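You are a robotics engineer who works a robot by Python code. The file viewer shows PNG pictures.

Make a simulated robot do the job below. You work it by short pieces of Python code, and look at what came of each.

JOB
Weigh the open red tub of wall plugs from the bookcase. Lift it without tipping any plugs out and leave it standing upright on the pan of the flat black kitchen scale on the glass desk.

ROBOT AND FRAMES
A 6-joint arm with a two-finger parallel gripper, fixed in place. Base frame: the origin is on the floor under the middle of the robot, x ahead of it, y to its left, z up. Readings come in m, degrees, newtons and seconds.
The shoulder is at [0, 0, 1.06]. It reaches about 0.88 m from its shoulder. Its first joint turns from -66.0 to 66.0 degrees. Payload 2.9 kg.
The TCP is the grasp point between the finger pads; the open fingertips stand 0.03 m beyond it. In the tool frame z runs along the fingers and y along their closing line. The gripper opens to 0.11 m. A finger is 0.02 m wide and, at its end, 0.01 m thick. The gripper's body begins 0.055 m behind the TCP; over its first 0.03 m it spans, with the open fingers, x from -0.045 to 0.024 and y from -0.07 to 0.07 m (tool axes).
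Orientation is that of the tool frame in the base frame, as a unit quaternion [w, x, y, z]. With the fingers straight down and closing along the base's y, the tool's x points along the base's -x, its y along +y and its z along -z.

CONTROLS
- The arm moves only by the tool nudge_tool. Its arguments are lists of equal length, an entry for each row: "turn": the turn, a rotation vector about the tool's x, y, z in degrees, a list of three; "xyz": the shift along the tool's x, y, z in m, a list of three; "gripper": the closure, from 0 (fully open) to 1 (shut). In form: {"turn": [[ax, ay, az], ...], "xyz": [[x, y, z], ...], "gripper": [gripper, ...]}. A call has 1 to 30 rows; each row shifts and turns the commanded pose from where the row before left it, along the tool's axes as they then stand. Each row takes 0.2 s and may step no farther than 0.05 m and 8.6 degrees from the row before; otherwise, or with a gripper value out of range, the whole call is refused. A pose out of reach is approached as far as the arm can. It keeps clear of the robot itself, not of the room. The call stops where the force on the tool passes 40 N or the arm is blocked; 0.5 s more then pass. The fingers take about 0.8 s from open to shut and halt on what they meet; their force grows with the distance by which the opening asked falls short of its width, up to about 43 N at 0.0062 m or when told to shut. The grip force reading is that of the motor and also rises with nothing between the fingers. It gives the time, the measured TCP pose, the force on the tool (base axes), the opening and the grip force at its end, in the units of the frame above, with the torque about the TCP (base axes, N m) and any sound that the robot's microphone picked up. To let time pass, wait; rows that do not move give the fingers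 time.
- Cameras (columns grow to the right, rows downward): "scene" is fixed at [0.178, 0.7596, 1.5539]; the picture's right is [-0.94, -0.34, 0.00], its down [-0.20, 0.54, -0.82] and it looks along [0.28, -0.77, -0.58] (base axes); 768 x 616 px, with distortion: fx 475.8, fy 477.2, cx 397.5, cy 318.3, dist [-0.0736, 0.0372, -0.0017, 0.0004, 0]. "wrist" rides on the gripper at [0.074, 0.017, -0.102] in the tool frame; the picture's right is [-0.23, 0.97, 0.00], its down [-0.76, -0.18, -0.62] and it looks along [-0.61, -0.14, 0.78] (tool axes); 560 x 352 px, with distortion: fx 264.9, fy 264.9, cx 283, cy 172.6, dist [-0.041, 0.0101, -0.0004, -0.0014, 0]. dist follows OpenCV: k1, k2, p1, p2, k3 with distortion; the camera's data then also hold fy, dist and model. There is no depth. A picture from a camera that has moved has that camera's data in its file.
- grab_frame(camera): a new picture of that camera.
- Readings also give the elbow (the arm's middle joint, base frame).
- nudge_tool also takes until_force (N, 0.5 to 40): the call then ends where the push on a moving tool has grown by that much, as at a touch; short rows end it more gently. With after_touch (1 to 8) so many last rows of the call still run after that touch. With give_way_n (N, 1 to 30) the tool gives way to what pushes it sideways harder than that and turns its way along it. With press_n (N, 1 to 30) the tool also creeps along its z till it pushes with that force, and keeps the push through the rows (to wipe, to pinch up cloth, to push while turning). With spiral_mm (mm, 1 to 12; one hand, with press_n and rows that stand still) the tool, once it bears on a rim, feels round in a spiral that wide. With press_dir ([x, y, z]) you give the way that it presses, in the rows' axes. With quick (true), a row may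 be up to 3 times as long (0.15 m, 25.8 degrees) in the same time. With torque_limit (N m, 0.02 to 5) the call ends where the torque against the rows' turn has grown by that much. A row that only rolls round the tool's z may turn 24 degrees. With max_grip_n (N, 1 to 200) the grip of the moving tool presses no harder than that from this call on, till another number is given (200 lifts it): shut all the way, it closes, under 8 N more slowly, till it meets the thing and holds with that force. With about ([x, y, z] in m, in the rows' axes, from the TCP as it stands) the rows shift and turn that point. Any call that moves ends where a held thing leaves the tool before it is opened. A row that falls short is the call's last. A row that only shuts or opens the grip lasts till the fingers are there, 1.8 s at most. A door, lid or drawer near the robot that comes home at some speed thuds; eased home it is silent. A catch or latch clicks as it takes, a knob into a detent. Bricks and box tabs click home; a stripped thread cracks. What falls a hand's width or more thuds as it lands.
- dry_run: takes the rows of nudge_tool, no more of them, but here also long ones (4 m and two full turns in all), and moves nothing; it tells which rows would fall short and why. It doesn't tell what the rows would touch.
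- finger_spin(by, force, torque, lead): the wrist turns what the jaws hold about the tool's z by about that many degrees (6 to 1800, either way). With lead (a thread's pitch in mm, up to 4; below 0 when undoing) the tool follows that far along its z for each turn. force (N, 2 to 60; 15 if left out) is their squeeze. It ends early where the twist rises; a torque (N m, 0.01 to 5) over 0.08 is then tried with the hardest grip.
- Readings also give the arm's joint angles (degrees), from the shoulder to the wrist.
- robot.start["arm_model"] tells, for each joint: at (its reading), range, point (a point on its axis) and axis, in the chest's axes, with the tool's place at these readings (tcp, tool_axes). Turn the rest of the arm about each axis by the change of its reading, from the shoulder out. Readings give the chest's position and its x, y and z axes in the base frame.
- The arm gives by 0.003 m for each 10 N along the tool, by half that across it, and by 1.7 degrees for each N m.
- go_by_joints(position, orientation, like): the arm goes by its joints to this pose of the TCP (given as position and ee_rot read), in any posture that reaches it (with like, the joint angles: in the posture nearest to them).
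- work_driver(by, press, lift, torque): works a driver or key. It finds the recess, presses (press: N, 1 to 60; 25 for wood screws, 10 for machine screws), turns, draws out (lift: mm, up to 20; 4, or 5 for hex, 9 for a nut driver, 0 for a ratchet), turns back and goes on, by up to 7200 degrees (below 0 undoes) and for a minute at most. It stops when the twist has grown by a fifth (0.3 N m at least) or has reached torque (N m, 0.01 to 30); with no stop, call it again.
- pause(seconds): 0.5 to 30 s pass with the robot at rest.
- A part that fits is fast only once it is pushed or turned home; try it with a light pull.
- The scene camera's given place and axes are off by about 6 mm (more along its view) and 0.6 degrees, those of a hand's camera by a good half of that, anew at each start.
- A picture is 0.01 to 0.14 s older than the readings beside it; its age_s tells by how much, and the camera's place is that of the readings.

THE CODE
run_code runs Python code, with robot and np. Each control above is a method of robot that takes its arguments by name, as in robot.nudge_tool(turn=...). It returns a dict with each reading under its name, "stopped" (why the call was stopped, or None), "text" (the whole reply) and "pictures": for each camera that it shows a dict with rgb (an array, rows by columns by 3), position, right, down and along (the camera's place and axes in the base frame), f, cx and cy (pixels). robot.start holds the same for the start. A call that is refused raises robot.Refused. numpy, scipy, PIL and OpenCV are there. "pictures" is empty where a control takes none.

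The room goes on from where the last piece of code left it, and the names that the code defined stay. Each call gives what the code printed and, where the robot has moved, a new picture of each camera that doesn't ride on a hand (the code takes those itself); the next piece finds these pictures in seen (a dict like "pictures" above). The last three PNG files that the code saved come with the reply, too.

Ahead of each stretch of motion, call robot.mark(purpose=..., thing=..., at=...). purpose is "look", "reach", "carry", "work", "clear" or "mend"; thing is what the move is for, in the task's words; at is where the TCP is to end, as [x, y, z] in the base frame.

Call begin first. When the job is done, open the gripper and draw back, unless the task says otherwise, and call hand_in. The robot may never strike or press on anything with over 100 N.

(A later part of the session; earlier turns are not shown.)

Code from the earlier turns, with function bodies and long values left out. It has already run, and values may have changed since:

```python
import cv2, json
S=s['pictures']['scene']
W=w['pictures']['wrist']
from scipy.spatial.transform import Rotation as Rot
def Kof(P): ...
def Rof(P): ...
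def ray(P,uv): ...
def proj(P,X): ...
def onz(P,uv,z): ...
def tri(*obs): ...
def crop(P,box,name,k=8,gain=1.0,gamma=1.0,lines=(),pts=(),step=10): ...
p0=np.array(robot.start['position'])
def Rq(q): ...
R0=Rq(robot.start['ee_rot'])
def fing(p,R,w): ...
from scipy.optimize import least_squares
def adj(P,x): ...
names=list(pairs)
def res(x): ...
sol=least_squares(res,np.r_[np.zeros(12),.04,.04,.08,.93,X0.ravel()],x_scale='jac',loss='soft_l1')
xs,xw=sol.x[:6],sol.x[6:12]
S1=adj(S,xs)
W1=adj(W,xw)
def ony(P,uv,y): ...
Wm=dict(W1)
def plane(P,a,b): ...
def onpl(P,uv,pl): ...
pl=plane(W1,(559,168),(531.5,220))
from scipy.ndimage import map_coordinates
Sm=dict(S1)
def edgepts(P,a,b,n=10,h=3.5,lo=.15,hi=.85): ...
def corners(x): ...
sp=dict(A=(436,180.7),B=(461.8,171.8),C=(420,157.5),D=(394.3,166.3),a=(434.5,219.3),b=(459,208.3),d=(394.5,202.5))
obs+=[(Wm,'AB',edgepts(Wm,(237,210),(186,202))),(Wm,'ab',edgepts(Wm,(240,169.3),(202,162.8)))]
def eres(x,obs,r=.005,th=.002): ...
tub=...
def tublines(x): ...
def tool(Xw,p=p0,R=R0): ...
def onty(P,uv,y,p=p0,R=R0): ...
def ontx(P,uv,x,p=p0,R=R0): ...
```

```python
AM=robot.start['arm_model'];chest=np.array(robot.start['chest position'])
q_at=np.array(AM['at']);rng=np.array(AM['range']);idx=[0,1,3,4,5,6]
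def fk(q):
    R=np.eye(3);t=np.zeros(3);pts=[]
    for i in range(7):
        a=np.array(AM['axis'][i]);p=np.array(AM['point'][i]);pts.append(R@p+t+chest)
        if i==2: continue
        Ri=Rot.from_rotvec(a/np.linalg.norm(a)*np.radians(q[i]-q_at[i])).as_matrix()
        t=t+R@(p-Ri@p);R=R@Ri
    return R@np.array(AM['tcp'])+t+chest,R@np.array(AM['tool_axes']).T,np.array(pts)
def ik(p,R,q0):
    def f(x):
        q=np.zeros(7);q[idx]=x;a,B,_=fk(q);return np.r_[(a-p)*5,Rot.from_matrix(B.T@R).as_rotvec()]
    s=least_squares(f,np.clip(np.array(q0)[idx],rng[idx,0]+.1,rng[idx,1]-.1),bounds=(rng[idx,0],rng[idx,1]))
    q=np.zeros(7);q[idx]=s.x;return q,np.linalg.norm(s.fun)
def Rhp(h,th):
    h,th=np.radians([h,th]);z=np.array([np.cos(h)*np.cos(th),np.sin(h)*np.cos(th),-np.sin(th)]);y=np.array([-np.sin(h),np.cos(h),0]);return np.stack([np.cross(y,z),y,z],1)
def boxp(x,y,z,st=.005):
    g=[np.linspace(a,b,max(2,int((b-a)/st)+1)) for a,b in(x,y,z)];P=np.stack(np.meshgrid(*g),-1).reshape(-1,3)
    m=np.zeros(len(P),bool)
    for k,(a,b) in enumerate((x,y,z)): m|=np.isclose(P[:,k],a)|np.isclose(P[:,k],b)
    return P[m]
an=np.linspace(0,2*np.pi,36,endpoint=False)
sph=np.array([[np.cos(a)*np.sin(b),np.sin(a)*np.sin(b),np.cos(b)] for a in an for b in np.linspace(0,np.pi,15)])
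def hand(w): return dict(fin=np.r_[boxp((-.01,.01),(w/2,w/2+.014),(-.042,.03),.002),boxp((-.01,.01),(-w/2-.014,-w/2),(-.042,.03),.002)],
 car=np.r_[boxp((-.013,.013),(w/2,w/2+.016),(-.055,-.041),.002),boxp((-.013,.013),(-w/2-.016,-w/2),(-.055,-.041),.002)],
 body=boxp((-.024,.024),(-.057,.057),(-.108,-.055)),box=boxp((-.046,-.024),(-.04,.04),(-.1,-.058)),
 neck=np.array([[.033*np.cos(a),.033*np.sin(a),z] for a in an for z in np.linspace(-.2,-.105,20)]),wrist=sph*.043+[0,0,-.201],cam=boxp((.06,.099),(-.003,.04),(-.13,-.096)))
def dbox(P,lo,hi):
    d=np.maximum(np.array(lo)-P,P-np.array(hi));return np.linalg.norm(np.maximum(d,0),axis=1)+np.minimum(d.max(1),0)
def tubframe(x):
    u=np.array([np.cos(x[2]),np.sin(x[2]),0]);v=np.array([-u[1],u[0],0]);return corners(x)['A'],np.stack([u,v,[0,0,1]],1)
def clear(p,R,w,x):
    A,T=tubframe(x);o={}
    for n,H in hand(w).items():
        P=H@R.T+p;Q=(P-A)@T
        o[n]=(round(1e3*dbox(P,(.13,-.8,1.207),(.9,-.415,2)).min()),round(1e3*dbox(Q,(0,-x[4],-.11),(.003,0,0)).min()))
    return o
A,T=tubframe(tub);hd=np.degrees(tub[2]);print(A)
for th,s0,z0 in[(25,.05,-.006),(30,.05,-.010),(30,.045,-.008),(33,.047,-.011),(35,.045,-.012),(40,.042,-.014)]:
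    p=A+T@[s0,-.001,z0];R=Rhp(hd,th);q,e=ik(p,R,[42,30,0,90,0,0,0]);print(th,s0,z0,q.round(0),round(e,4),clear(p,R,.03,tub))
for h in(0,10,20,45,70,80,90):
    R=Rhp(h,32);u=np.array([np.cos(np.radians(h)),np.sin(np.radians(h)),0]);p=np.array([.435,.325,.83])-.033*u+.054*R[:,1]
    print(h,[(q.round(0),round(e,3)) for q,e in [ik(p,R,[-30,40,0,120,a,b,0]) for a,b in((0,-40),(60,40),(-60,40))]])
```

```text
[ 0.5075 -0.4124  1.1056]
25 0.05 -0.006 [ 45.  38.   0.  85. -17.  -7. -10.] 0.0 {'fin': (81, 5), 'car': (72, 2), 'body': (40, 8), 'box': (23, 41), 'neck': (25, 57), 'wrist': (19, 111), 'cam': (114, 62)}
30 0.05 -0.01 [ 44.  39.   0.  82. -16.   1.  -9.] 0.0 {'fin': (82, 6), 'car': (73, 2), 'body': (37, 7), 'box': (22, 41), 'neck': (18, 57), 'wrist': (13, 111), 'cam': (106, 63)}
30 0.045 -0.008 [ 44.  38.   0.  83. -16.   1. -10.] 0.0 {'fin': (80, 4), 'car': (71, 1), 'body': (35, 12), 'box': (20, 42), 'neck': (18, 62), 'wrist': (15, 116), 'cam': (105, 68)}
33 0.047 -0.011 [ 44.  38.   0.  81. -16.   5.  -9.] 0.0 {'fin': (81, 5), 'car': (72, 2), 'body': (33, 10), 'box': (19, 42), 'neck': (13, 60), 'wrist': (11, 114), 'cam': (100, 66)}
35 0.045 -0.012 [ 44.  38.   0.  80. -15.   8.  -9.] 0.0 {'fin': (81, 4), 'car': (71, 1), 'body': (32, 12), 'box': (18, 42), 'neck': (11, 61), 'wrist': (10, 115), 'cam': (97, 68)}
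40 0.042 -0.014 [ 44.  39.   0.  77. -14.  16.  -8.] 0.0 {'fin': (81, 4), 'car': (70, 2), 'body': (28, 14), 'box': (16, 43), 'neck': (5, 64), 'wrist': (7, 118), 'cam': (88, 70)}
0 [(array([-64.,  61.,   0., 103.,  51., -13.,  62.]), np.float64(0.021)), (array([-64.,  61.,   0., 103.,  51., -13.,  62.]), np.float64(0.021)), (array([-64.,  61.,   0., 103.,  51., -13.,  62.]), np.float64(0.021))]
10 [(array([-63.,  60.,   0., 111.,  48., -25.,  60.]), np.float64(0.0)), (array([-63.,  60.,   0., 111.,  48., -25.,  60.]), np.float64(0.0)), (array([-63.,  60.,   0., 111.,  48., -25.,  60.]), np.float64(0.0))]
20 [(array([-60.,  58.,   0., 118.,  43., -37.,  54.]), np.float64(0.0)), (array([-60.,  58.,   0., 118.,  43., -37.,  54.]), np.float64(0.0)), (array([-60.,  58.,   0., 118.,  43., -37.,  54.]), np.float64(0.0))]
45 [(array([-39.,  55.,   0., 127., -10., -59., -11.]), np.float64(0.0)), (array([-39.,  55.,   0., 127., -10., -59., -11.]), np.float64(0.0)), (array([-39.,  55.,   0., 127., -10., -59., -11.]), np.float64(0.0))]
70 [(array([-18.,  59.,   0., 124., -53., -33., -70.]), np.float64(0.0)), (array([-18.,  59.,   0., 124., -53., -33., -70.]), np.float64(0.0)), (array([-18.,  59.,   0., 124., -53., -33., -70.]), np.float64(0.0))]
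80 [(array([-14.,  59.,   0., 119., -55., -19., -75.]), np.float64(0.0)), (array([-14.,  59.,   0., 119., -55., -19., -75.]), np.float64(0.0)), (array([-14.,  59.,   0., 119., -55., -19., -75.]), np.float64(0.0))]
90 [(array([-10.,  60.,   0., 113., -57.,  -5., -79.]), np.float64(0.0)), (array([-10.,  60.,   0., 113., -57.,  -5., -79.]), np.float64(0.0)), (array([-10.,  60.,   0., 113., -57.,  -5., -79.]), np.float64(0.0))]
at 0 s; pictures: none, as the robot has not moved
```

```python
from scipy.interpolate import PchipInterpolator
def gp(s,t,z,th,x=None):
    x=tub if x is None else x
    A,T=tubframe(x);return A+T@[s,t,z],Rhp(np.degrees(x[2]),th)
way=np.array([(-.09,.035,.042,22),(-.025,.018,.030,22),(.015,.008,.013,25),(.05,-.001,-.008,30)])
f=PchipInterpolator(way[:,0],way)
for s in np.linspace(-.09,.05,12):
    print(f(s).round(3),clear(*gp(*f(s)),.06,tub))
pp,Rp=gp(*way[0]);qp,e=ik(pp,Rp,[44,20,0,110,-16,0,-9]);print(pp,qp,e)
def rows(poses,p,R,g):
    tu=[];xyz=[]
    for a,B in poses:
        xyz.append((R.T@(a-p)).tolist());tu.append(np.degrees(Rot.from_matrix(R.T@B).as_rotvec()).tolist());p,R=a,B
    g=[float(g)]*len(poses) if np.isscalar(g) else [float(v) for v in g]
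    return dict(turn=tu,xyz=xyz,gripper=g)
def ease(n,ramp=.3):
    t=(np.arange(n)+.5)/n;v=np.minimum(1,np.minimum(t,1-t)/ramp);v=np.sin(v*np.pi/2)**1.5;return np.cumsum(v)/v.sum()
qs,_=ik(p0,R0,q_at)
E=ease(16);poses=[]
for u in E:
    q=qs+(qp-qs)*u;q[0]-=2*np.sin(np.pi*u);a,B,J=fk(q);poses.append((a,B))
    print(q.round(0),a,min(round(float((H@B.T+a)[:,1].min()),3) for H in hand(.11).values()))
r1=rows(poses,p0,R0,np.minimum(1,E*1.6)*(1-.06/.11))
print(np.linalg.norm(r1['turn'],axis=1).max(),np.linalg.norm(r1['xyz'],axis=1).max())
print(robot.dry_run(**r1)['text'])
```

```text
[-0.09   0.035  0.042 22.   ] {'fin': (58, 69), 'car': (55, 140), 'body': (43, 154), 'box': (52, 160), 'neck': (85, 204), 'wrist': (109, 260), 'cam': (142, 205)}
[-0.077  0.032  0.041 22.   ] {'fin': (53, 57), 'car': (49, 128), 'body': (35, 142), 'box': (44, 149), 'neck': (77, 192), 'wrist': (101, 247), 'cam': (135, 192)}
[-0.065  0.028  0.039 22.   ] {'fin': (48, 45), 'car': (45, 116), 'body': (29, 130), 'box': (35, 137), 'neck': (69, 180), 'wrist': (92, 235), 'cam': (130, 179)}
[-0.052  0.025  0.037 22.   ] {'fin': (46, 32), 'car': (41, 103), 'body': (25, 117), 'box': (27, 126), 'neck': (61, 167), 'wrist': (84, 222), 'cam': (125, 166)}
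[-0.039  0.022  0.034 22.   ] {'fin': (45, 20), 'car': (39, 90), 'body': (22, 104), 'box': (19, 114), 'neck': (54, 154), 'wrist': (76, 209), 'cam': (121, 152)}
[-0.026  0.018  0.03  22.   ] {'fin': (46, 10), 'car': (39, 77), 'body': (18, 91), 'box': (12, 103), 'neck': (47, 141), 'wrist': (67, 196), 'cam': (118, 139)}
[-0.014  0.015  0.026 22.36 ] {'fin': (50, 8), 'car': (42, 64), 'body': (15, 78), 'box': (9, 91), 'neck': (40, 128), 'wrist': (59, 182), 'cam': (114, 126)}
[-0.001  0.012  0.021 23.382] {'fin': (55, 8), 'car': (47, 50), 'body': (16, 64), 'box': (6, 80), 'neck': (35, 114), 'wrist': (50, 169), 'cam': (111, 113)}
[ 0.012  0.009  0.015 24.679] {'fin': (60, 7), 'car': (52, 37), 'body': (20, 50), 'box': (3, 68), 'neck': (30, 100), 'wrist': (41, 155), 'cam': (108, 101)}
[ 0.025  0.006  0.008 26.082] {'fin': (66, 7), 'car': (58, 23), 'body': (24, 36), 'box': (8, 58), 'neck': (26, 86), 'wrist': (32, 141), 'cam': (106, 88)}
[ 0.037  0.002  0.    27.89 ] {'fin': (73, 6), 'car': (64, 9), 'body': (29, 22), 'box': (14, 49), 'neck': (22, 72), 'wrist': (22, 126), 'cam': (105, 76)}
[ 0.05  -0.001 -0.008 30.   ] {'fin': (80, 7), 'car': (71, 4), 'body': (35, 8), 'box': (20, 43), 'neck': (16, 58), 'wrist': (13, 112), 'cam': (104, 63)}
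[ 0.4411 -0.3423  1.1476] [ 47.1545  15.6422   0.     115.8319 -21.1057 -16.8264 -14.9076] 4.203184606726164e-15
[ 45.  10.   0.  67.  -0. 103. -45.] [ 0.274  -0.2766  1.319 ] -0.347
[ 45.  10.   0.  68.  -1. 100. -44.] [ 0.2819 -0.2829  1.311 ] -0.353
[ 45.  10.   0.  71.  -2.  93. -42.] [ 0.2971 -0.2939  1.2958] -0.365
[ 45.  11.   0.  74.  -4.  85. -40.] [ 0.3181 -0.3071  1.2754] -0.379
[ 44.  11.   0.  78.  -5.  74. -38.] [ 0.3416 -0.3192  1.2536] -0.392
[ 44.  12.   0.  83.  -7.  64. -35.] [ 0.3641 -0.3283  1.2332] -0.402
[ 44.  12.   0.  87.  -9.  54. -32.] [ 0.3847 -0.3347  1.2146] -0.409
[ 44.  13.   0.  91. -11.  44. -30.] [ 0.4029 -0.3389  1.1981] -0.414
[ 44.  13.   0.  95. -12.  33. -27.] [ 0.4182 -0.3414  1.1837] -0.416
[ 45.  14.   0.  99. -14.  23. -25.] [ 0.4302 -0.3426  1.1717] -0.418
[ 45.  14.   0. 104. -16.  13. -22.] [ 0.4385 -0.3431  1.1622] -0.419
[ 46.  15.   0. 108. -18.   3. -20.] [ 0.4431 -0.343   1.155 ] -0.419
[ 46.  15.   0. 112. -19.  -6. -17.] [ 0.4439 -0.3427  1.1506] -0.419
[ 47.  15.   0. 114. -20. -13. -16.] [ 0.4427 -0.3425  1.1485] -0.418
[ 47.  16.   0. 116. -21. -16. -15.] [ 0.4414 -0.3423  1.1477] -0.418
[ 47.  16.   0. 116. -21. -17. -15.] [ 0.4411 -0.3423  1.1476] -0.418
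7.18741727916449 0.03429365668999178
every row is in reach
at 0 s; pictures: scene
```

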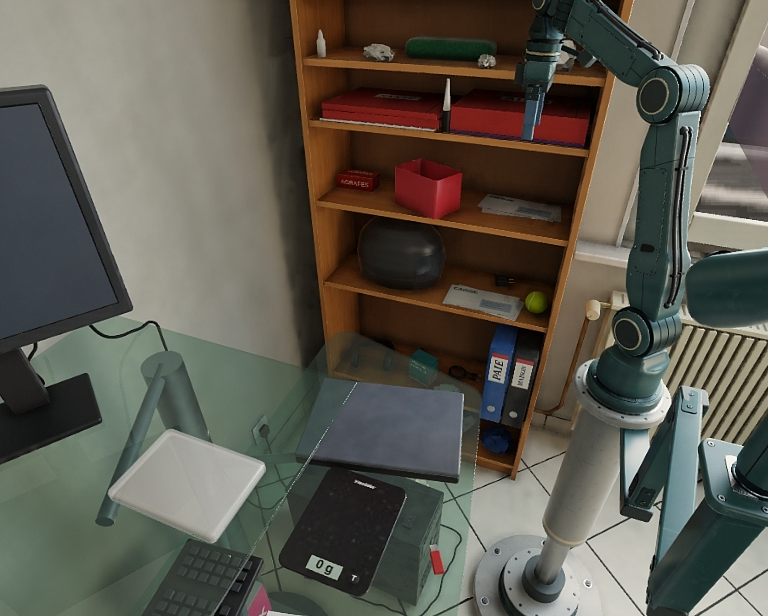

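```python
way=np.array([(-.085,.04,.036,18),(-.025,.024,.028,18),(.015,.016,.014,22),(.05,-.001,-.008,30)])
f=PchipInterpolator(way[:,0],way)
for s in np.linspace(-.03,.05,7):
    print(f(s).round(3),clear(*gp(*f(s)),.07,tub))
pp,Rp=gp(*way[0]);qp,e=ik(pp,Rp,[44,20,0,110,-16,0,-9])
E=ease(17);poses=[];mins=[]
for u in E:
    q=qs+(qp-qs)*u;q[0]-=3.5*np.sin(np.pi*u);a,B,J=fk(q);poses.append((a,B))
    mins.append(min(v[0] for v in clear(a,B,.08,tub).values()))
print(mins)
G=1-.07/.11
r1=rows(poses,p0,R0,np.minimum(1,(np.arange(17)+1)/4)*G)
d=robot.dry_run(**r1)['text'];print(d)
if min(mins)>=25 and 'every row' in d:
    robot.mark(purpose='reach',thing='open red tub of wall plugs',at=pp.tolist())
    r=robot.nudge_tool(**r1);print(r['text'],pp)
    W2=robot.grab_frame(camera='wrist')['pictures']['wrist'];S2=robot.grab_frame(camera='scene')['pictures']['scene']
    p2=np.array(r['position']);R2=Rq(r['ee_rot'])
    crop(adj(W2,xw),(0,0,560,352),'a.png',k=3,gamma=.8,lines=tublines(tub),step=20)
    crop(adj(S2,xs),(380,100,560,250),'b.png',k=7,gamma=.7,lines=fing(p2,R2,r['width']))
```

```text
[-0.03   0.025  0.029 18.   ] {'fin': (51, 11), 'car': (45, 79), 'body': (29, 92), 'box': (22, 104), 'neck': (58, 143), 'wrist': (78, 198), 'cam': (129, 142)}
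[-0.017  0.022  0.026 18.256] {'fin': (53, 9), 'car': (46, 65), 'body': (26, 79), 'box': (18, 93), 'neck': (52, 129), 'wrist': (69, 184), 'cam': (126, 128)}
[-0.003  0.02   0.022 19.494] {'fin': (56, 8), 'car': (49, 52), 'body': (24, 65), 'box': (15, 81), 'neck': (46, 115), 'wrist': (61, 170), 'cam': (123, 115)}
[ 0.01   0.017  0.016 21.291] {'fin': (61, 8), 'car': (53, 38), 'body': (24, 52), 'box': (12, 69), 'neck': (40, 102), 'wrist': (52, 156), 'cam': (119, 102)}
[ 0.023  0.013  0.01  23.387] {'fin': (66, 7), 'car': (58, 24), 'body': (27, 37), 'box': (10, 59), 'neck': (35, 87), 'wrist': (41, 142), 'cam': (114, 89)}
[ 0.037  0.007  0.002 26.368] {'fin': (72, 6), 'car': (64, 10), 'body': (30, 23), 'box': (14, 49), 'neck': (27, 73), 'wrist': (28, 127), 'cam': (109, 76)}
[ 0.05  -0.001 -0.008 30.   ] {'fin': (80, 7), 'car': (71, 4), 'body': (35, 8), 'box': (20, 43), 'neck': (16, 58), 'wrist': (13, 112), 'cam': (104, 63)}
[82, 78, 68, 55, 44, 35, 31, 31, 33, 36, 40, 42, 44, 46, 48, 50, 50]
every row is in reach
time_s: 3.6
position: [0.4484, -0.3399, 1.1408]
ee_rot: [0.574, 0.176, 0.789, -0.129]
contact_force: [0.4, 0.9, -0.2]
wrist_torque: [0.0, 0.02, 0.01]
width: 0.0697
grip_force: 0.2
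joint angles: [46.7, 17.5, 0.0, 117.7, -22.3, -24.3, -16.5]
elbow: [0.0951, -0.1016, 1.3998]
joints allow a turn about the tool's z of: [180.0, -150.0]
chest position: [-0.0001, -0.0005, 1.0598]
chest axes: [[1.0, 0.0, 0.0], [0.0, 1.0, 0.0], [0.0, 0.0, 1.0]] [ 0.4478 -0.3399  1.1416]
at 4 s; pictures: scene, a.png, b.png
```

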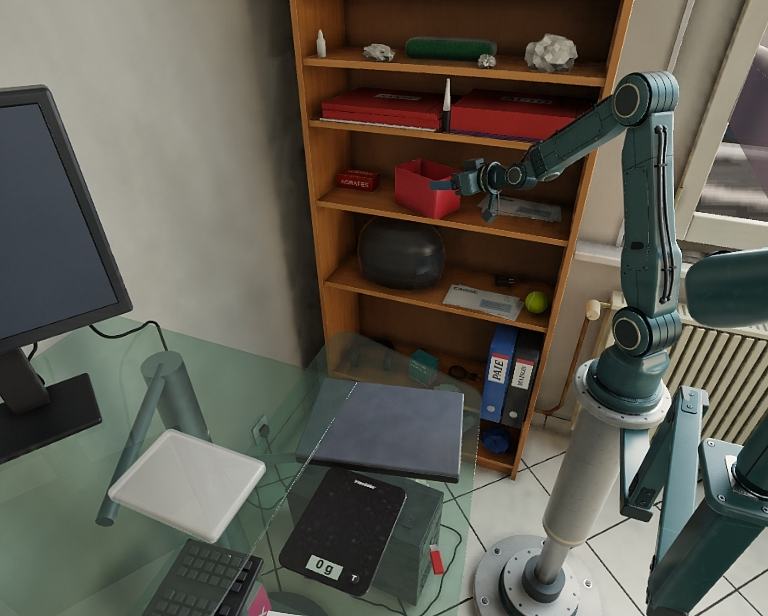

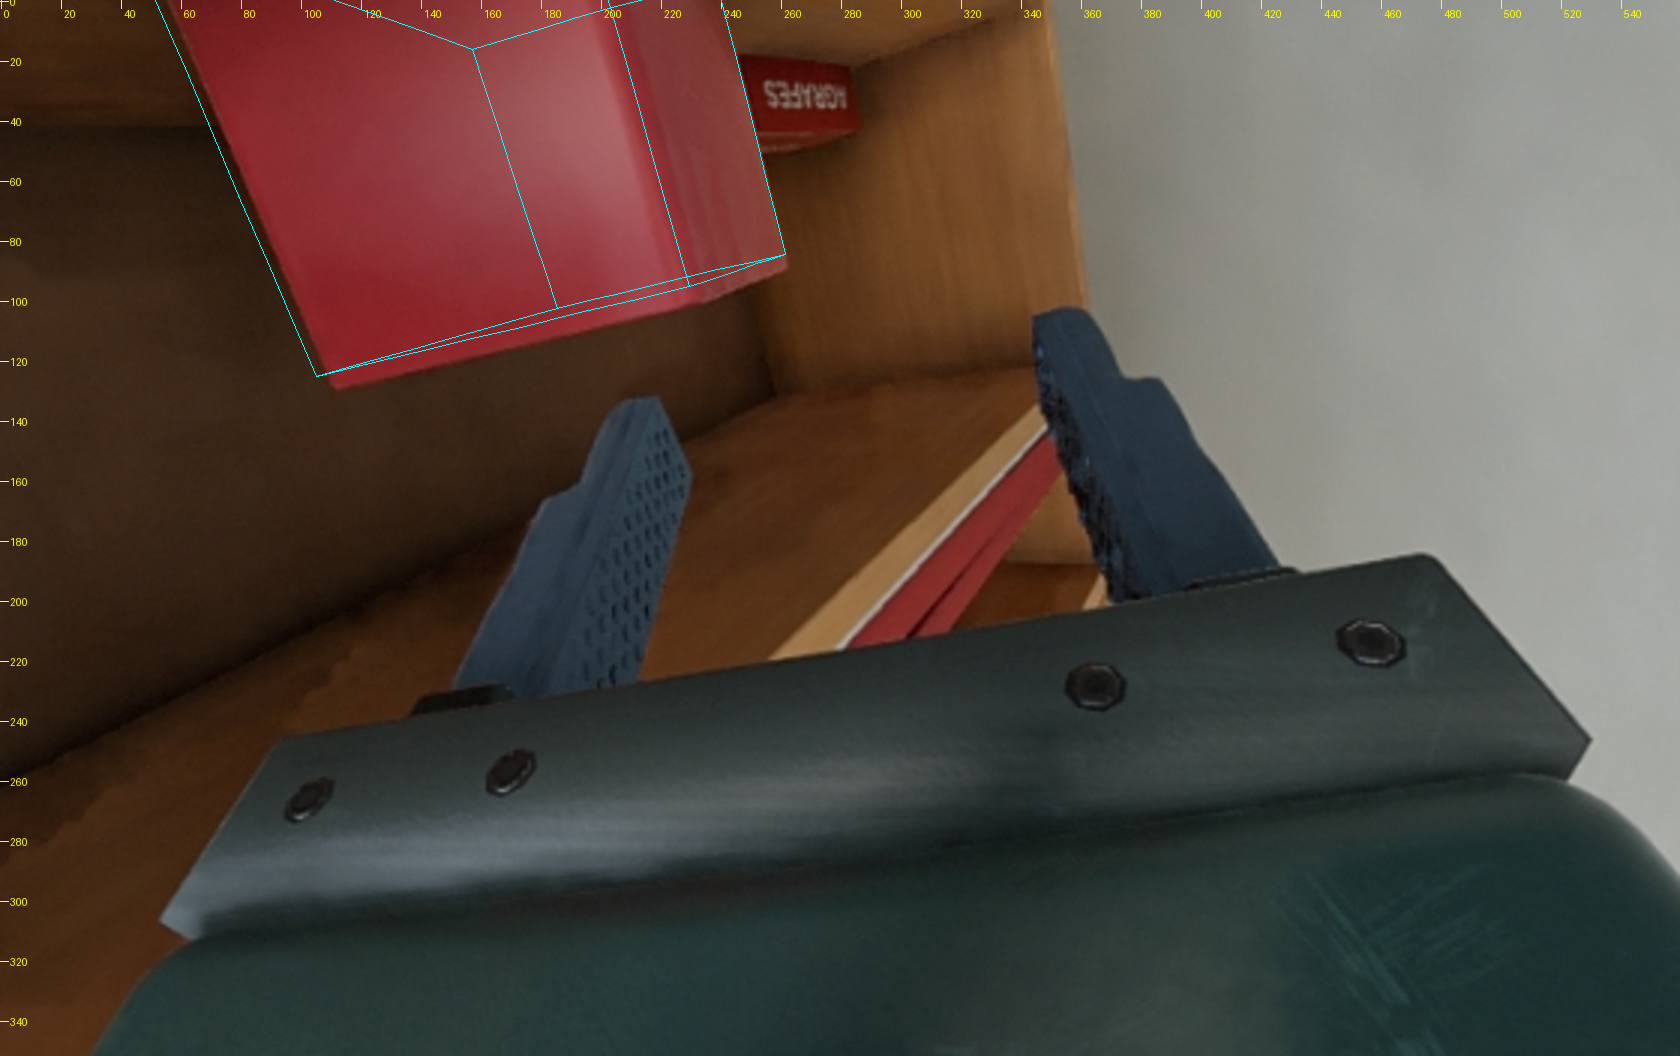

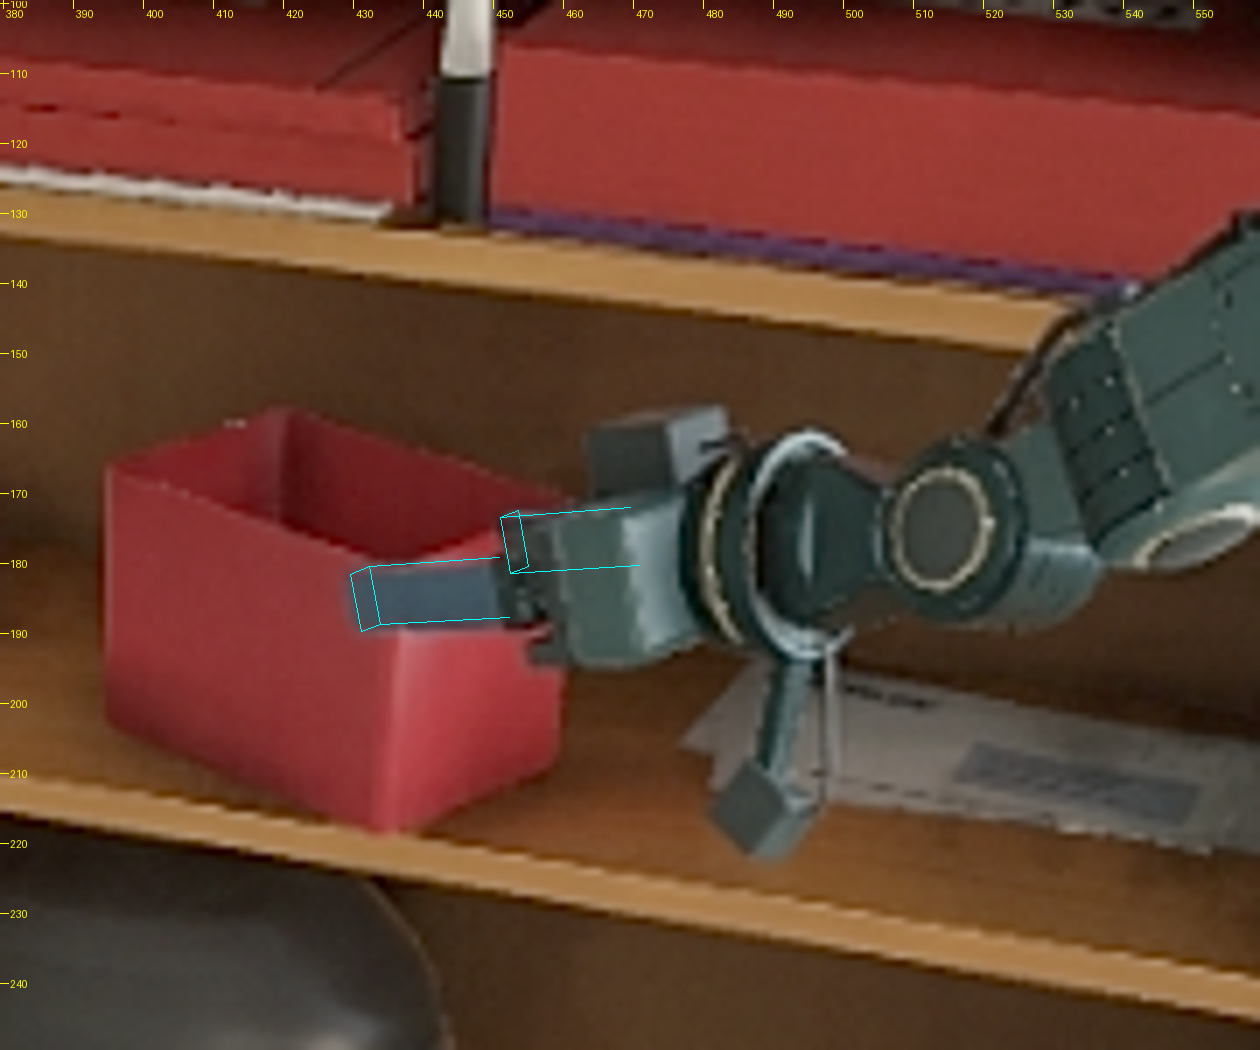

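```python
o2=[('AB',edgepts(W2,(230,101),(111,129.5))),('DA',edgepts(W2,(262,89),(235,100.3))),('Bb',edgepts(W2,(110,129),(54,0))),('Dd',edgepts(W2,(262.3,89),(253,52)))]
raw=[('S' if P is Sm else 'W',e,p) for P,e,p in obs]+[('W2',e,p) for e,p in o2]
sh2=edgepts(W2,(345,134),(257,219),h=2.5)
shS=edgepts(Sm,(370,133.3),(500,146.5),h=2.5); shW=edgepts(Wm,(52,0),(158,165),h=2.5)
n0=len(sol.x)
def rays(P,pts):
    n=cv2.undistortPoints(np.array(pts,float)[:,None],Kof(P),np.array(P['dist']))[:,0];d=np.c_[n,np.ones(len(n))]@Rof(P).T;return d/np.linalg.norm(d,axis=1)[:,None]
def lres(P,a,b,pts):
    n=np.cross(np.array(a)-P['position'],np.array(b)-P['position']);return rays(P,pts)@n/np.linalg.norm(n)*P['f']
def res2(x):
    cams=dict(S=adj(S,x[:6]),W=adj(W,x[6:12]),W2=adj(W2,x[6:12]));t=x[n0:n0+8];y,z,k=x[n0+8:]
    r=[res(x[:n0]),np.concatenate(eres(t,[(cams[c],e,p) for c,e,p in raw],.004,.001))/.8]
    r.append((proj(cams['S'],p2+R2@[0,.044,.03])[0]-(429.7,186))/.8)
    for c,pts in(('S',shS),('W',shW),('W2',sh2)): r.append(lres(cams[c],(.2,y-k,z),(.8,y+k,z),pts)/1.5)
    return np.concatenate(r)
sol2=least_squares(res2,np.r_[sol.x,tub,-.417,1.208,0],x_scale='jac',loss='soft_l1',max_nfev=40)
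x=sol2.x;print(sol2.cost,x[:3],np.degrees(x[3:6]),x[6:9],np.degrees(x[9:12]))
tub2=x[n0:n0+8];print(tub,tub2,np.degrees(tub2[2]),corners(tub2)['A'],'upper shelf',x[n0+8:])
xs,xw=x[:6],x[6:12]
print(dict(zip(names,x[16:n0].reshape(-1,3))))
crop(adj(W2,xw),(30,0,400,240),'a.png',k=4,gamma=.8,lines=tublines(tub2)+[np.linspace((.48,x[-3],x[-2]),(.87,x[-3],x[-2]),10)],step=20)
H=hand(.07)
def boxl(x,y,z,p,R):
    c=[[[p+R@np.array([a,b,d]) for d in z] for b in y] for a in x];L=[]
    for i in(0,1):
        for j in(0,1): L+=[[c[i][j][0],c[i][j][1]],[c[i][0][j],c[i][1][j]],[c[0][i][j],c[1][i][j]]]
    return L
crop(adj(S2,xs),(420,140,560,230),'b.png',k=10,gamma=.7,lines=boxl((-.045,-.024),(-.015,.015),(-.1,-.06),p2,R2))
```

```text
29.785233359403342 [-0.0014 -0.0021  0.0076] [-0.9786 -0.0306 -0.3769] [ 0.0001 -0.0016 -0.0008] [-0.0721 -0.0416 -0.0166]
[ 0.5569 -0.4965 -0.442   0.1612  0.1097  0.9965  1.1056  0.001 ] [ 0.5522 -0.4898 -0.4589  0.158   0.1089  1.0011  1.1097  0.0007] -26.294972393465077 [ 0.5055 -0.406   1.1097] upper shelf [-0.4173  1.2128 -0.001 ]
{'tubtop': array([ 0.5053, -0.4115,  1.1092]), 'tubbot': array([ 0.5044, -0.4117,  1.0016]), 'e1': array([ 0.3962, -0.5075,  1.001 ]), 'e2': array([ 0.1976, -0.5165,  1.0012]), 'e3': array([ 0.1775, -0.5266,  1.001 ]), 'w1': array([ 0.3043, -0.5458,  1.0016]), 'w2': array([ 0.2112, -0.5344,  1.0021]), 'e4': array([ 0.471 , -0.4327,  0.7205]), 'e5': array([ 0.2454, -0.4196,  0.7198]), 'w3': array([ 0.3611, -0.4505,  0.7217]), 'w4': array([ 0.3601, -0.4928,  0.7222]), 'w5': array([ 0.2668, -0.45  ,  0.7216]), 'w6': array([ 0.2663, -0.492 ,  0.7223]), 'sh': array([ 0.87  , -0.419 ,  0.7205]), 'lap1': array([0.59  , 0.2487, 0.7486]), 'lap2': array([ 0.3104, -0.0486,  0.7471]), 'logo1': array([0.4551, 0.2538, 0.7355]),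 'logo2': array([0.4099, 0.2538, 0.7369])}
at 4 s; pictures: a.png, b.png
```

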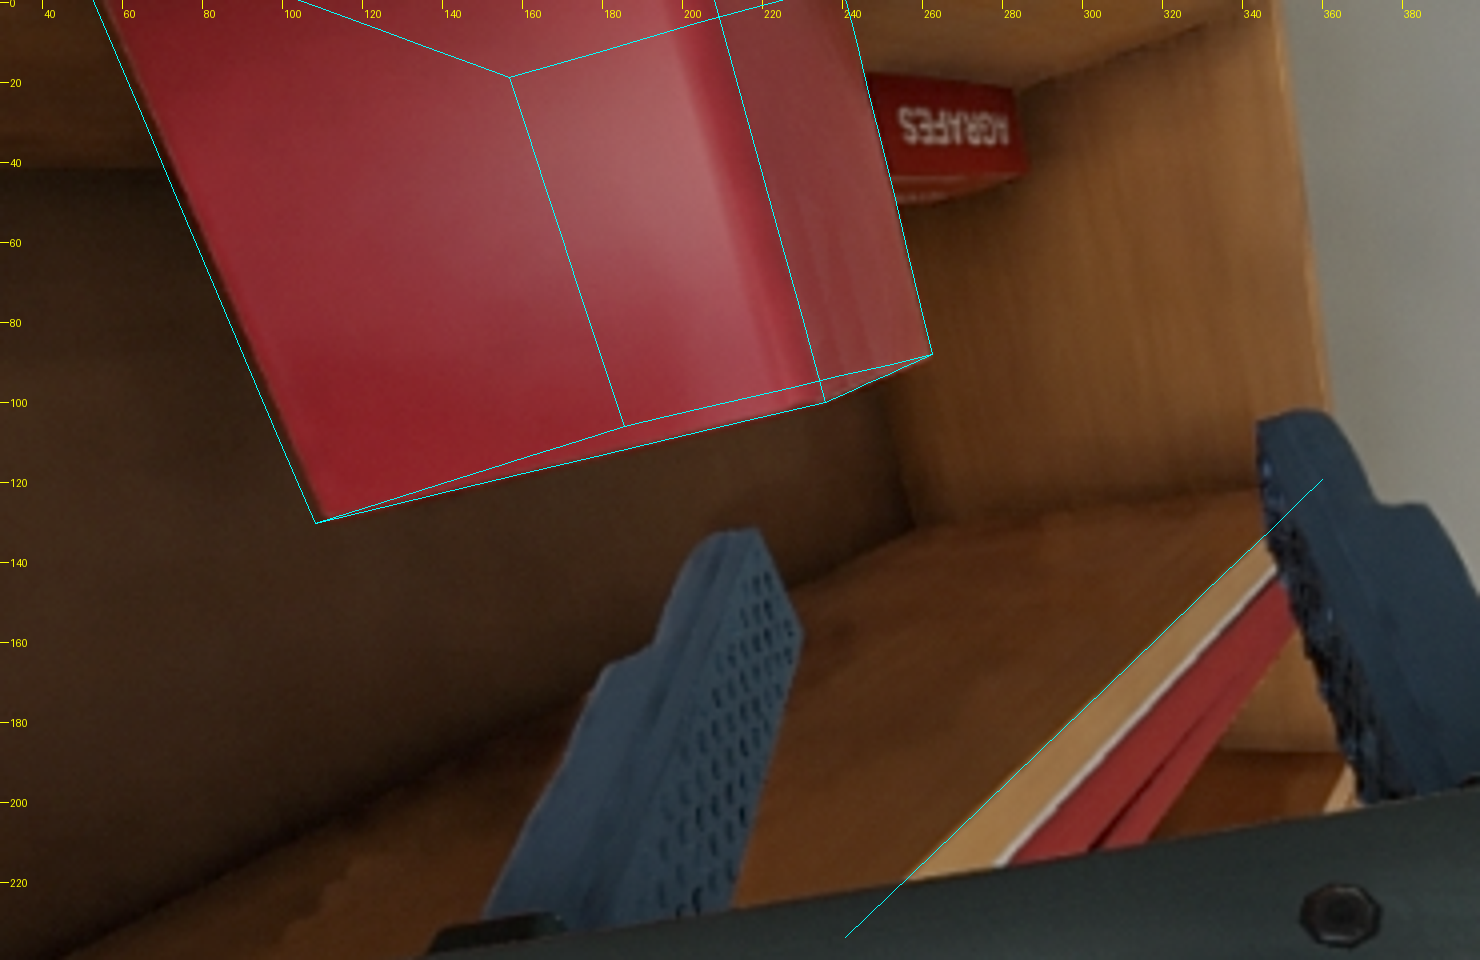

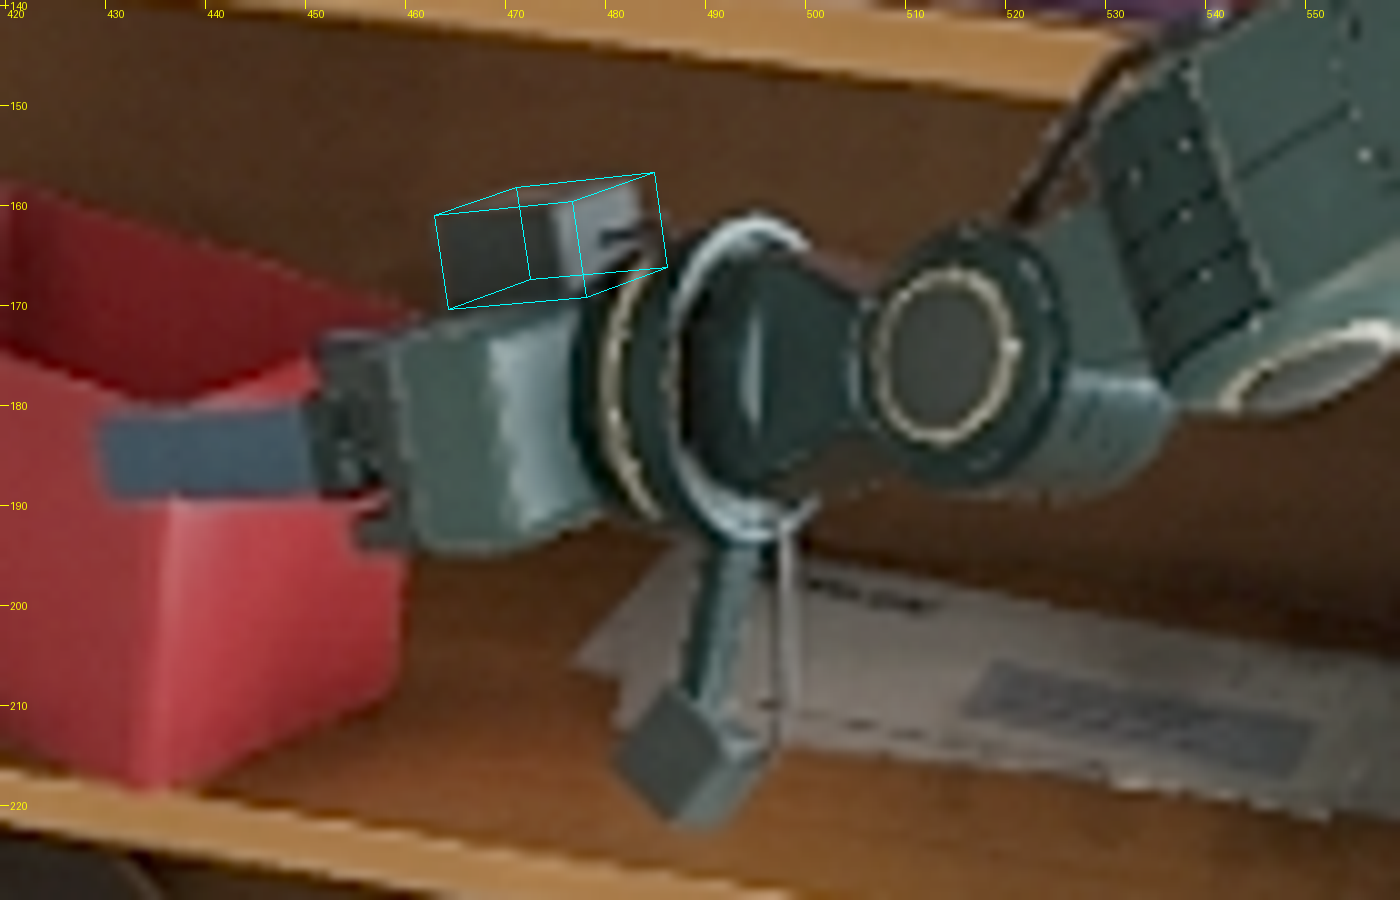

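```python
_hand=hand
def hand(w):
    H=_hand(w);H['box']=boxp((-.046,-.024),(-.018,.018),(-.1,-.058))
    H['neck']=np.r_[H['neck'],[[.04*np.cos(a),.04*np.sin(a),z] for a in an for z in(-.145,-.135,-.125)]];return H
def clear(p,R,w,x):
    A,T=tubframe(x);o={}
    for n,H in hand(w).items():
        P=H@R.T+p;Q=(P-A)@T
        o[n]=(round(1e3*dbox(P,(.13,-.8,1.211),(.9,-.415,2)).min()),round(1e3*dbox(Q,(0,-x[4],-.11),(.003,0,0)).min()))
    return o
A,T=tubframe(tub2);c=(pp-A)@T;print(c)
way=np.array([(c[0],c[1],c[2],18),(-.025,.018,.030,20),(.015,.006,.015,25),(.049,-.001,-.007,30)])
f=PchipInterpolator(way[:,0],way)
E=ease(13,.4);poses=[];gs=[]
for u in E:
    s=c[0]+(.049-c[0])*u;a,_=gp(*f(s),x=tub2);B=Rhp(hd+(np.degrees(tub2[2])-hd)*u,f(s)[3]);w_=np.interp(s,[0,.04],[.07,.03]);poses.append((a,B));gs.append(1-w_/.11)
    cl=clear(a,B,w_,tub2);print(f(s).round(3),min(v[0] for v in cl.values()),min(v[1] for v in cl.values()))
    assert min(v[0] for v in cl.values())>=12 and min(v[1] for v in cl.values())>=3
r2=rows(poses,pp,Rp,gs);pc,Rc=poses[-1]
robot.mark(purpose='reach',thing='open red tub of wall plugs',at=pc.tolist())
r=robot.nudge_tool(**r2);print(r['text'],pc)
W3=robot.grab_frame(camera='wrist')['pictures']['wrist'];S3=robot.grab_frame(camera='scene')['pictures']['scene']
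p3=np.array(r['position']);R3=Rq(r['ee_rot'])
print((p3-A)@T,np.degrees(Rot.from_matrix(Rc.T@R3).as_rotvec()))
crop(adj(W3,xw),(0,0,560,352),'a.png',k=3,gamma=.7,lines=[tublines(tub2)[i] for i in(0,3,11)],step=20)
crop(adj(S3,xs),(370,110,520,230),'b.png',k=8,gamma=.7)
```

```text
[-0.081   0.0337  0.0319]
[-0.08   0.033  0.032 18.001] 51 55
[-0.076  0.032  0.032 18.025] 49 51
[-0.067  0.03   0.032 18.166] 44 43
[-0.054  0.026  0.031 18.551] 38 31
[-0.039  0.022  0.031 19.223] 32 18
[-0.024  0.018  0.03  20.075] 25 10
[-0.008  0.013  0.026 21.665] 18 10
[ 0.007  0.008  0.019 23.893] 17 9
[ 0.022  0.004  0.011 25.996] 16 9
[ 0.035  0.002  0.003 27.824] 13 8
[ 0.044 -0.    -0.003 29.16 ] 15 6
[ 0.048 -0.001 -0.006 29.858] 16 4
[ 0.049 -0.001 -0.007 30.   ] 15 4
time_s: 6.4
position: [0.5505, -0.4275, 1.1031]
ee_rot: [0.488, 0.195, 0.843, -0.112]
contact_force: [-0.2, 0.4, -0.6]
wrist_torque: [-0.02, 0.01, 0.0]
width: 0.0302
grip_force: 0.0
joint angles: [43.5, 37.1, 0.0, 83.2, -15.1, 0.6, -8.7]
elbow: [0.1776, -0.1682, 1.3322]
joints allow a turn about the tool's z of: [180.0, -160.0]
chest position: [-0.0001, -0.0005, 1.0598]
chest axes: [[1.0, 0.0, 0.0], [0.0, 1.0, 0.0], [0.0, 0.0, 1.0]] [ 0.549  -0.4286  1.1027]
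[ 0.0499  0.0007 -0.0066] [-0.2987 -0.1119 -0.0736]
at 6 s; pictures: scene, a.png, b.png
```

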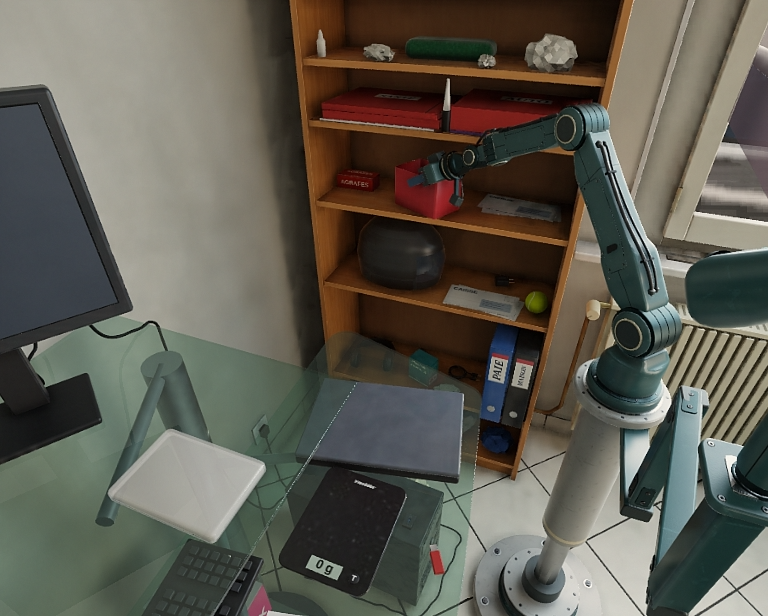

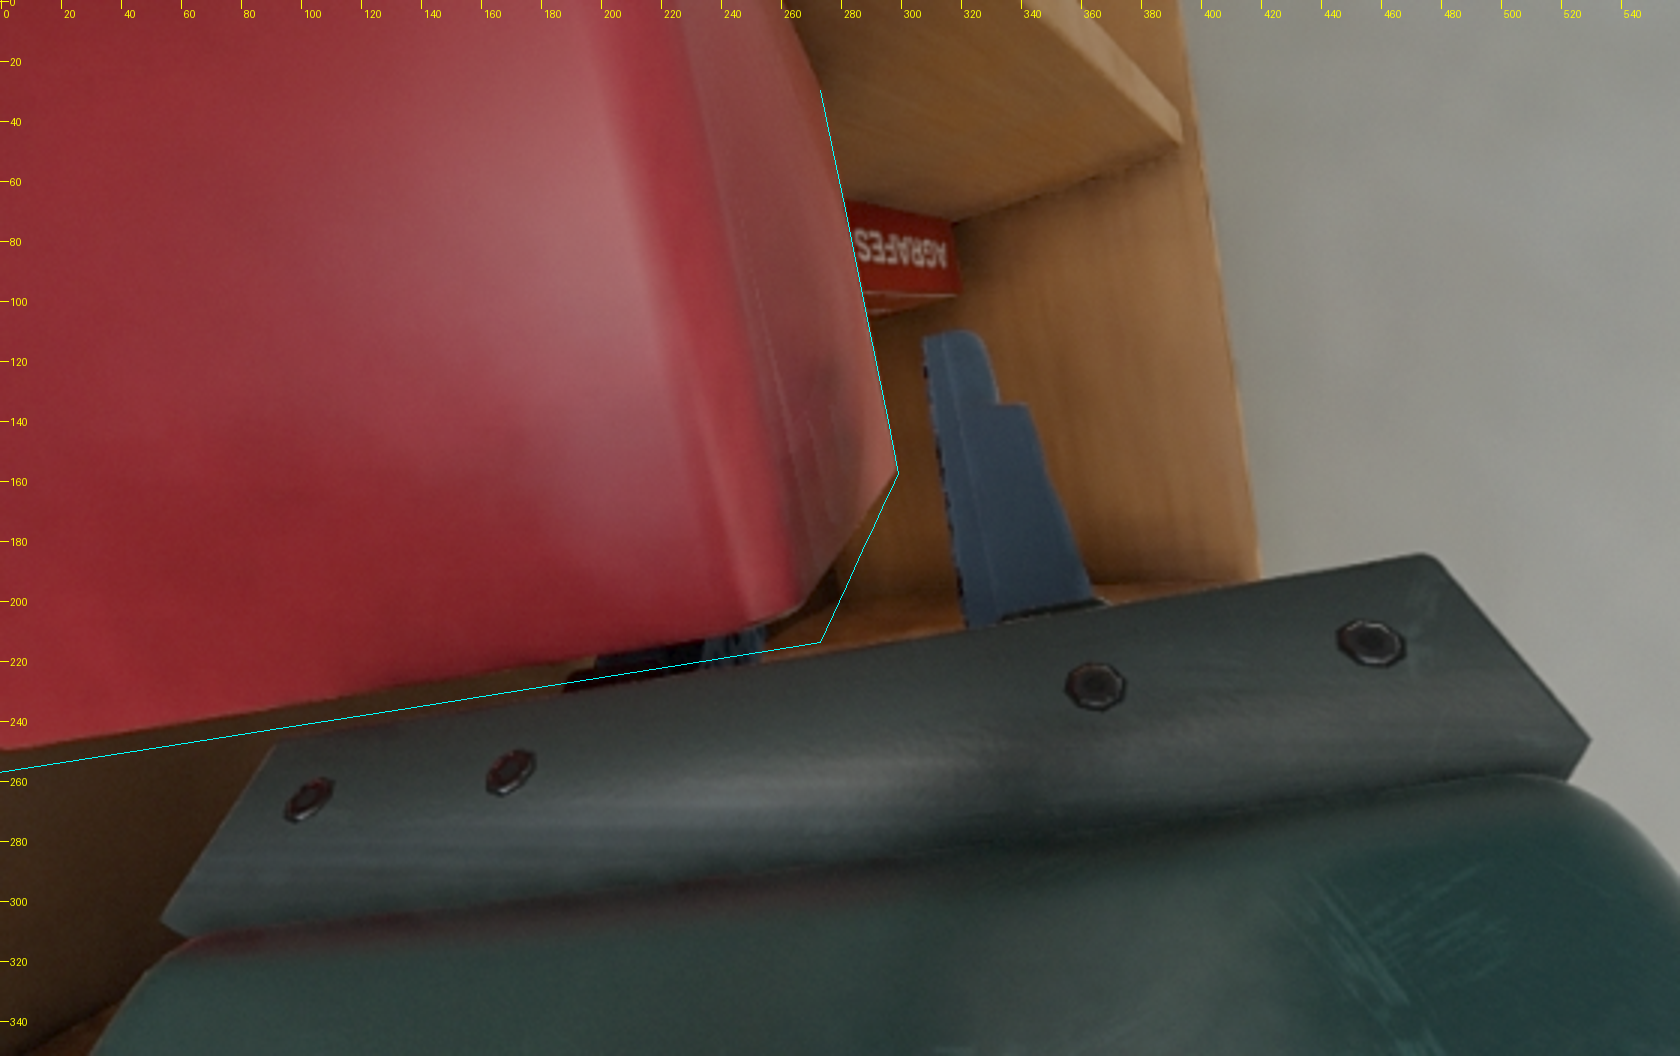

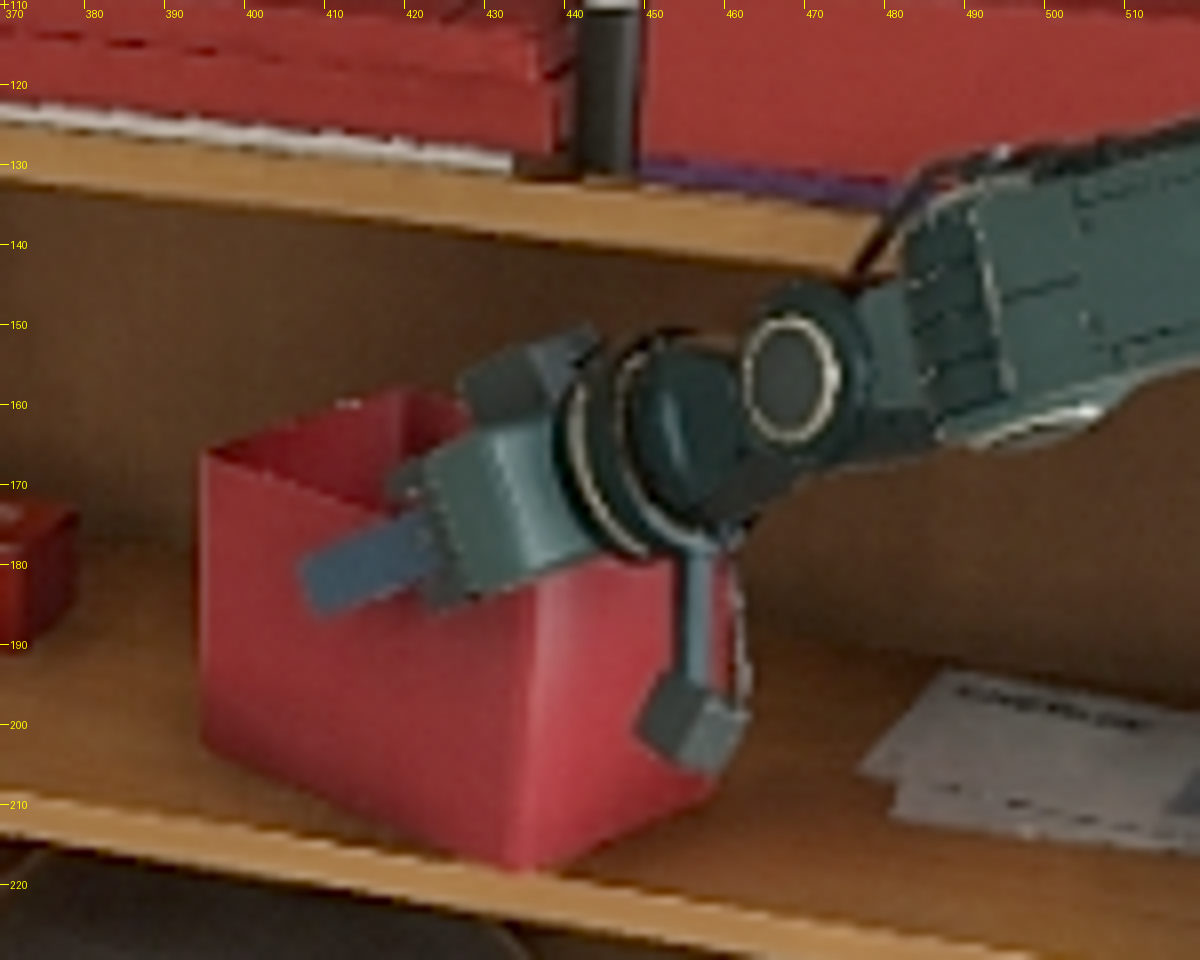

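```python
o3=[('AB',edgepts(W3,(245,209),(5,249))),('DA',edgepts(W3,(298.5,155),(268,201))),('Dd',edgepts(W3,(298.5,155),(273,32))),('da',edgepts(W3,(273,30),(261,0),n=5))]
raw=raw+[('W3',e,p) for e,p in o3]
def res3(x):
    cams=dict(S=adj(S,x[:6]),W=adj(W,x[6:12]),W2=adj(W2,x[6:12]),W3=adj(W3,x[6:12]));t=x[n0:n0+8];y,z,k=x[n0+8:]
    r=[res(x[:n0]),np.concatenate(eres(t,[(cams[c],e,p) for c,e,p in raw],.006,.0005))/.8]
    r.append((proj(cams['S'],p2+R2@[0,.044,.03])[0]-(429.7,186))/.8)
    r.append((proj(cams['S'],p3+R3@[0,.024,.03])[0]-(408.3,183.3))/.8)
    for c,pts in(('S',shS),('W',shW),('W2',sh2)): r.append(lres(cams[c],(.2,y-k,z),(.8,y+k,z),pts)/1.5)
    return np.concatenate(r)
sol3=least_squares(res3,sol2.x,x_scale='jac',loss='soft_l1',max_nfev=40)
x=sol3.x;print(sol3.cost,x[:3],np.degrees(x[3:6]),x[6:9],np.degrees(x[9:12]))
tub3=x[n0:n0+8];xs,xw=x[:6],x[6:12];A,T=tubframe(tub3)
print(tub3,np.degrees(tub3[2]),A,'upper shelf',x[n0+8:],'tcp in tub',(p3-A)@T,'heading',np.degrees(np.arctan2(R3[1,2],R3[0,2])),R3[:,1]@T)
X=dict(zip(names,x[16:n0].reshape(-1,3)));print({k:X[k] for k in('lap1','lap2','logo1','logo2','e1')})
print(clear(p3,R3,.003,tub3))
Sx=adj(S,xs);zk=(X['logo1'][2]+X['logo2'][2])/2
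print('scale',np.array([onz(Sx,uv,zk) for uv in[(331,463),(409,489),(363,600),(275,563),(327,560),(353.5,577.5)]]))
print('laptop',np.array([onz(Sx,uv,X['lap1'][2]) for uv in[(295.5,455),(458,474),(463,393),(324,378)]]))
pl=plane(adj(W,xw),(559,168),(531.5,220));print('glass corner',onpl(Sx,(356.5,382),pl))
```

```text
38.91221229936752 [-0.0052 -0.0005  0.0046] [-0.942   0.1841 -0.4794] [-0.0006 -0.0005 -0.0044] [ 0.0456 -0.0726  0.0448]
[ 0.5525 -0.4939 -0.4371  0.1577  0.1113  0.9999  1.109  -0.    ] -25.04310791515147 [ 0.5046 -0.4102  1.109 ] upper shelf [-0.4185  1.2133  0.0003] tcp in tub [ 0.0489  0.0037 -0.0059] heading -25.950395425122345 [0.0167 0.9999 0.0015]
{'lap1': array([0.5891, 0.2507, 0.7484]), 'lap2': array([ 0.3086, -0.0475,  0.747 ]), 'logo1': array([0.4541, 0.256 , 0.7357]), 'logo2': array([0.4088, 0.2561, 0.7372]), 'e1': array([ 0.395 , -0.5095,  1.001 ])}
{'fin': (78, 8), 'car': (69, 5), 'body': (33, 10), 'box': (18, 44), 'neck': (16, 60), 'wrist': (22, 114), 'cam': (106, 64)}
scale [[0.5158 0.2346 0.7365]
 [0.3456 0.2356 0.7365]
 [0.3471 0.4586 0.7365]
 [0.5128 0.457  0.7365]
 [0.4317 0.4198 0.7365]
 [0.3764 0.4309 0.7365]]
laptop [[ 0.5881  0.2509  0.7484]
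 [ 0.2631  0.1769  0.7484]
 [ 0.309  -0.0462  0.7484]
 [ 0.6386  0.0246  0.7484]]
glass corner [0.4437 0.2391 0.9954]
at 6 s; pictures: none, as the robot has not moved
```

```python
pg=pc+T@[0.0005,-.004,-.001];Rg=Rot.from_euler('z',.6,degrees=True).as_matrix()@Rc
robot.mark(purpose='reach',thing='open red tub of wall plugs',at=pg.tolist())
r=robot.nudge_tool(**rows([(pg,Rg)]*4,pc,Rc,[.82,.92,1,1]));pc,Rc=pg,Rg;print(r['text'])
W4=robot.grab_frame(camera='wrist')['pictures']['wrist'];S4=robot.grab_frame(camera='scene')['pictures']['scene']
p4=np.array(r['position']);R4=Rq(r['ee_rot'])
crop(adj(W4,xw),(0,0,560,352),'a.png',k=2,gamma=.7,lines=[tublines(tub3)[i] for i in(0,3,11)],step=20)
crop(adj(S4,xs),(370,110,520,230),'b.png',k=6,gamma=.7)
```

```text
time_s: 7.5
position: [0.5484, -0.4321, 1.102]
ee_rot: [0.49, 0.191, 0.844, -0.11]
contact_force: [1.5, 1.2, 0.3]
mean force: [0.38, -0.41, 0.17]
wrist_torque: [-0.05, -0.15, 0.06]
width: 0.0024
grip_force: 43.4
joint angles: [44.3, 37.6, 0.0, 82.8, -16.3, 0.7, -9.3]
elbow: [0.1756, -0.1747, 1.3325]
joints allow a turn about the tool's z of: [180.0, -160.0]
chest position: [-0.0001, -0.0005, 1.0598]
chest axes: [[1.0, 0.0, 0.0], [0.0, 1.0, 0.0], [0.0, 0.0, 1.0]]
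at 8 s; pictures: scene, a.png, b.png
```

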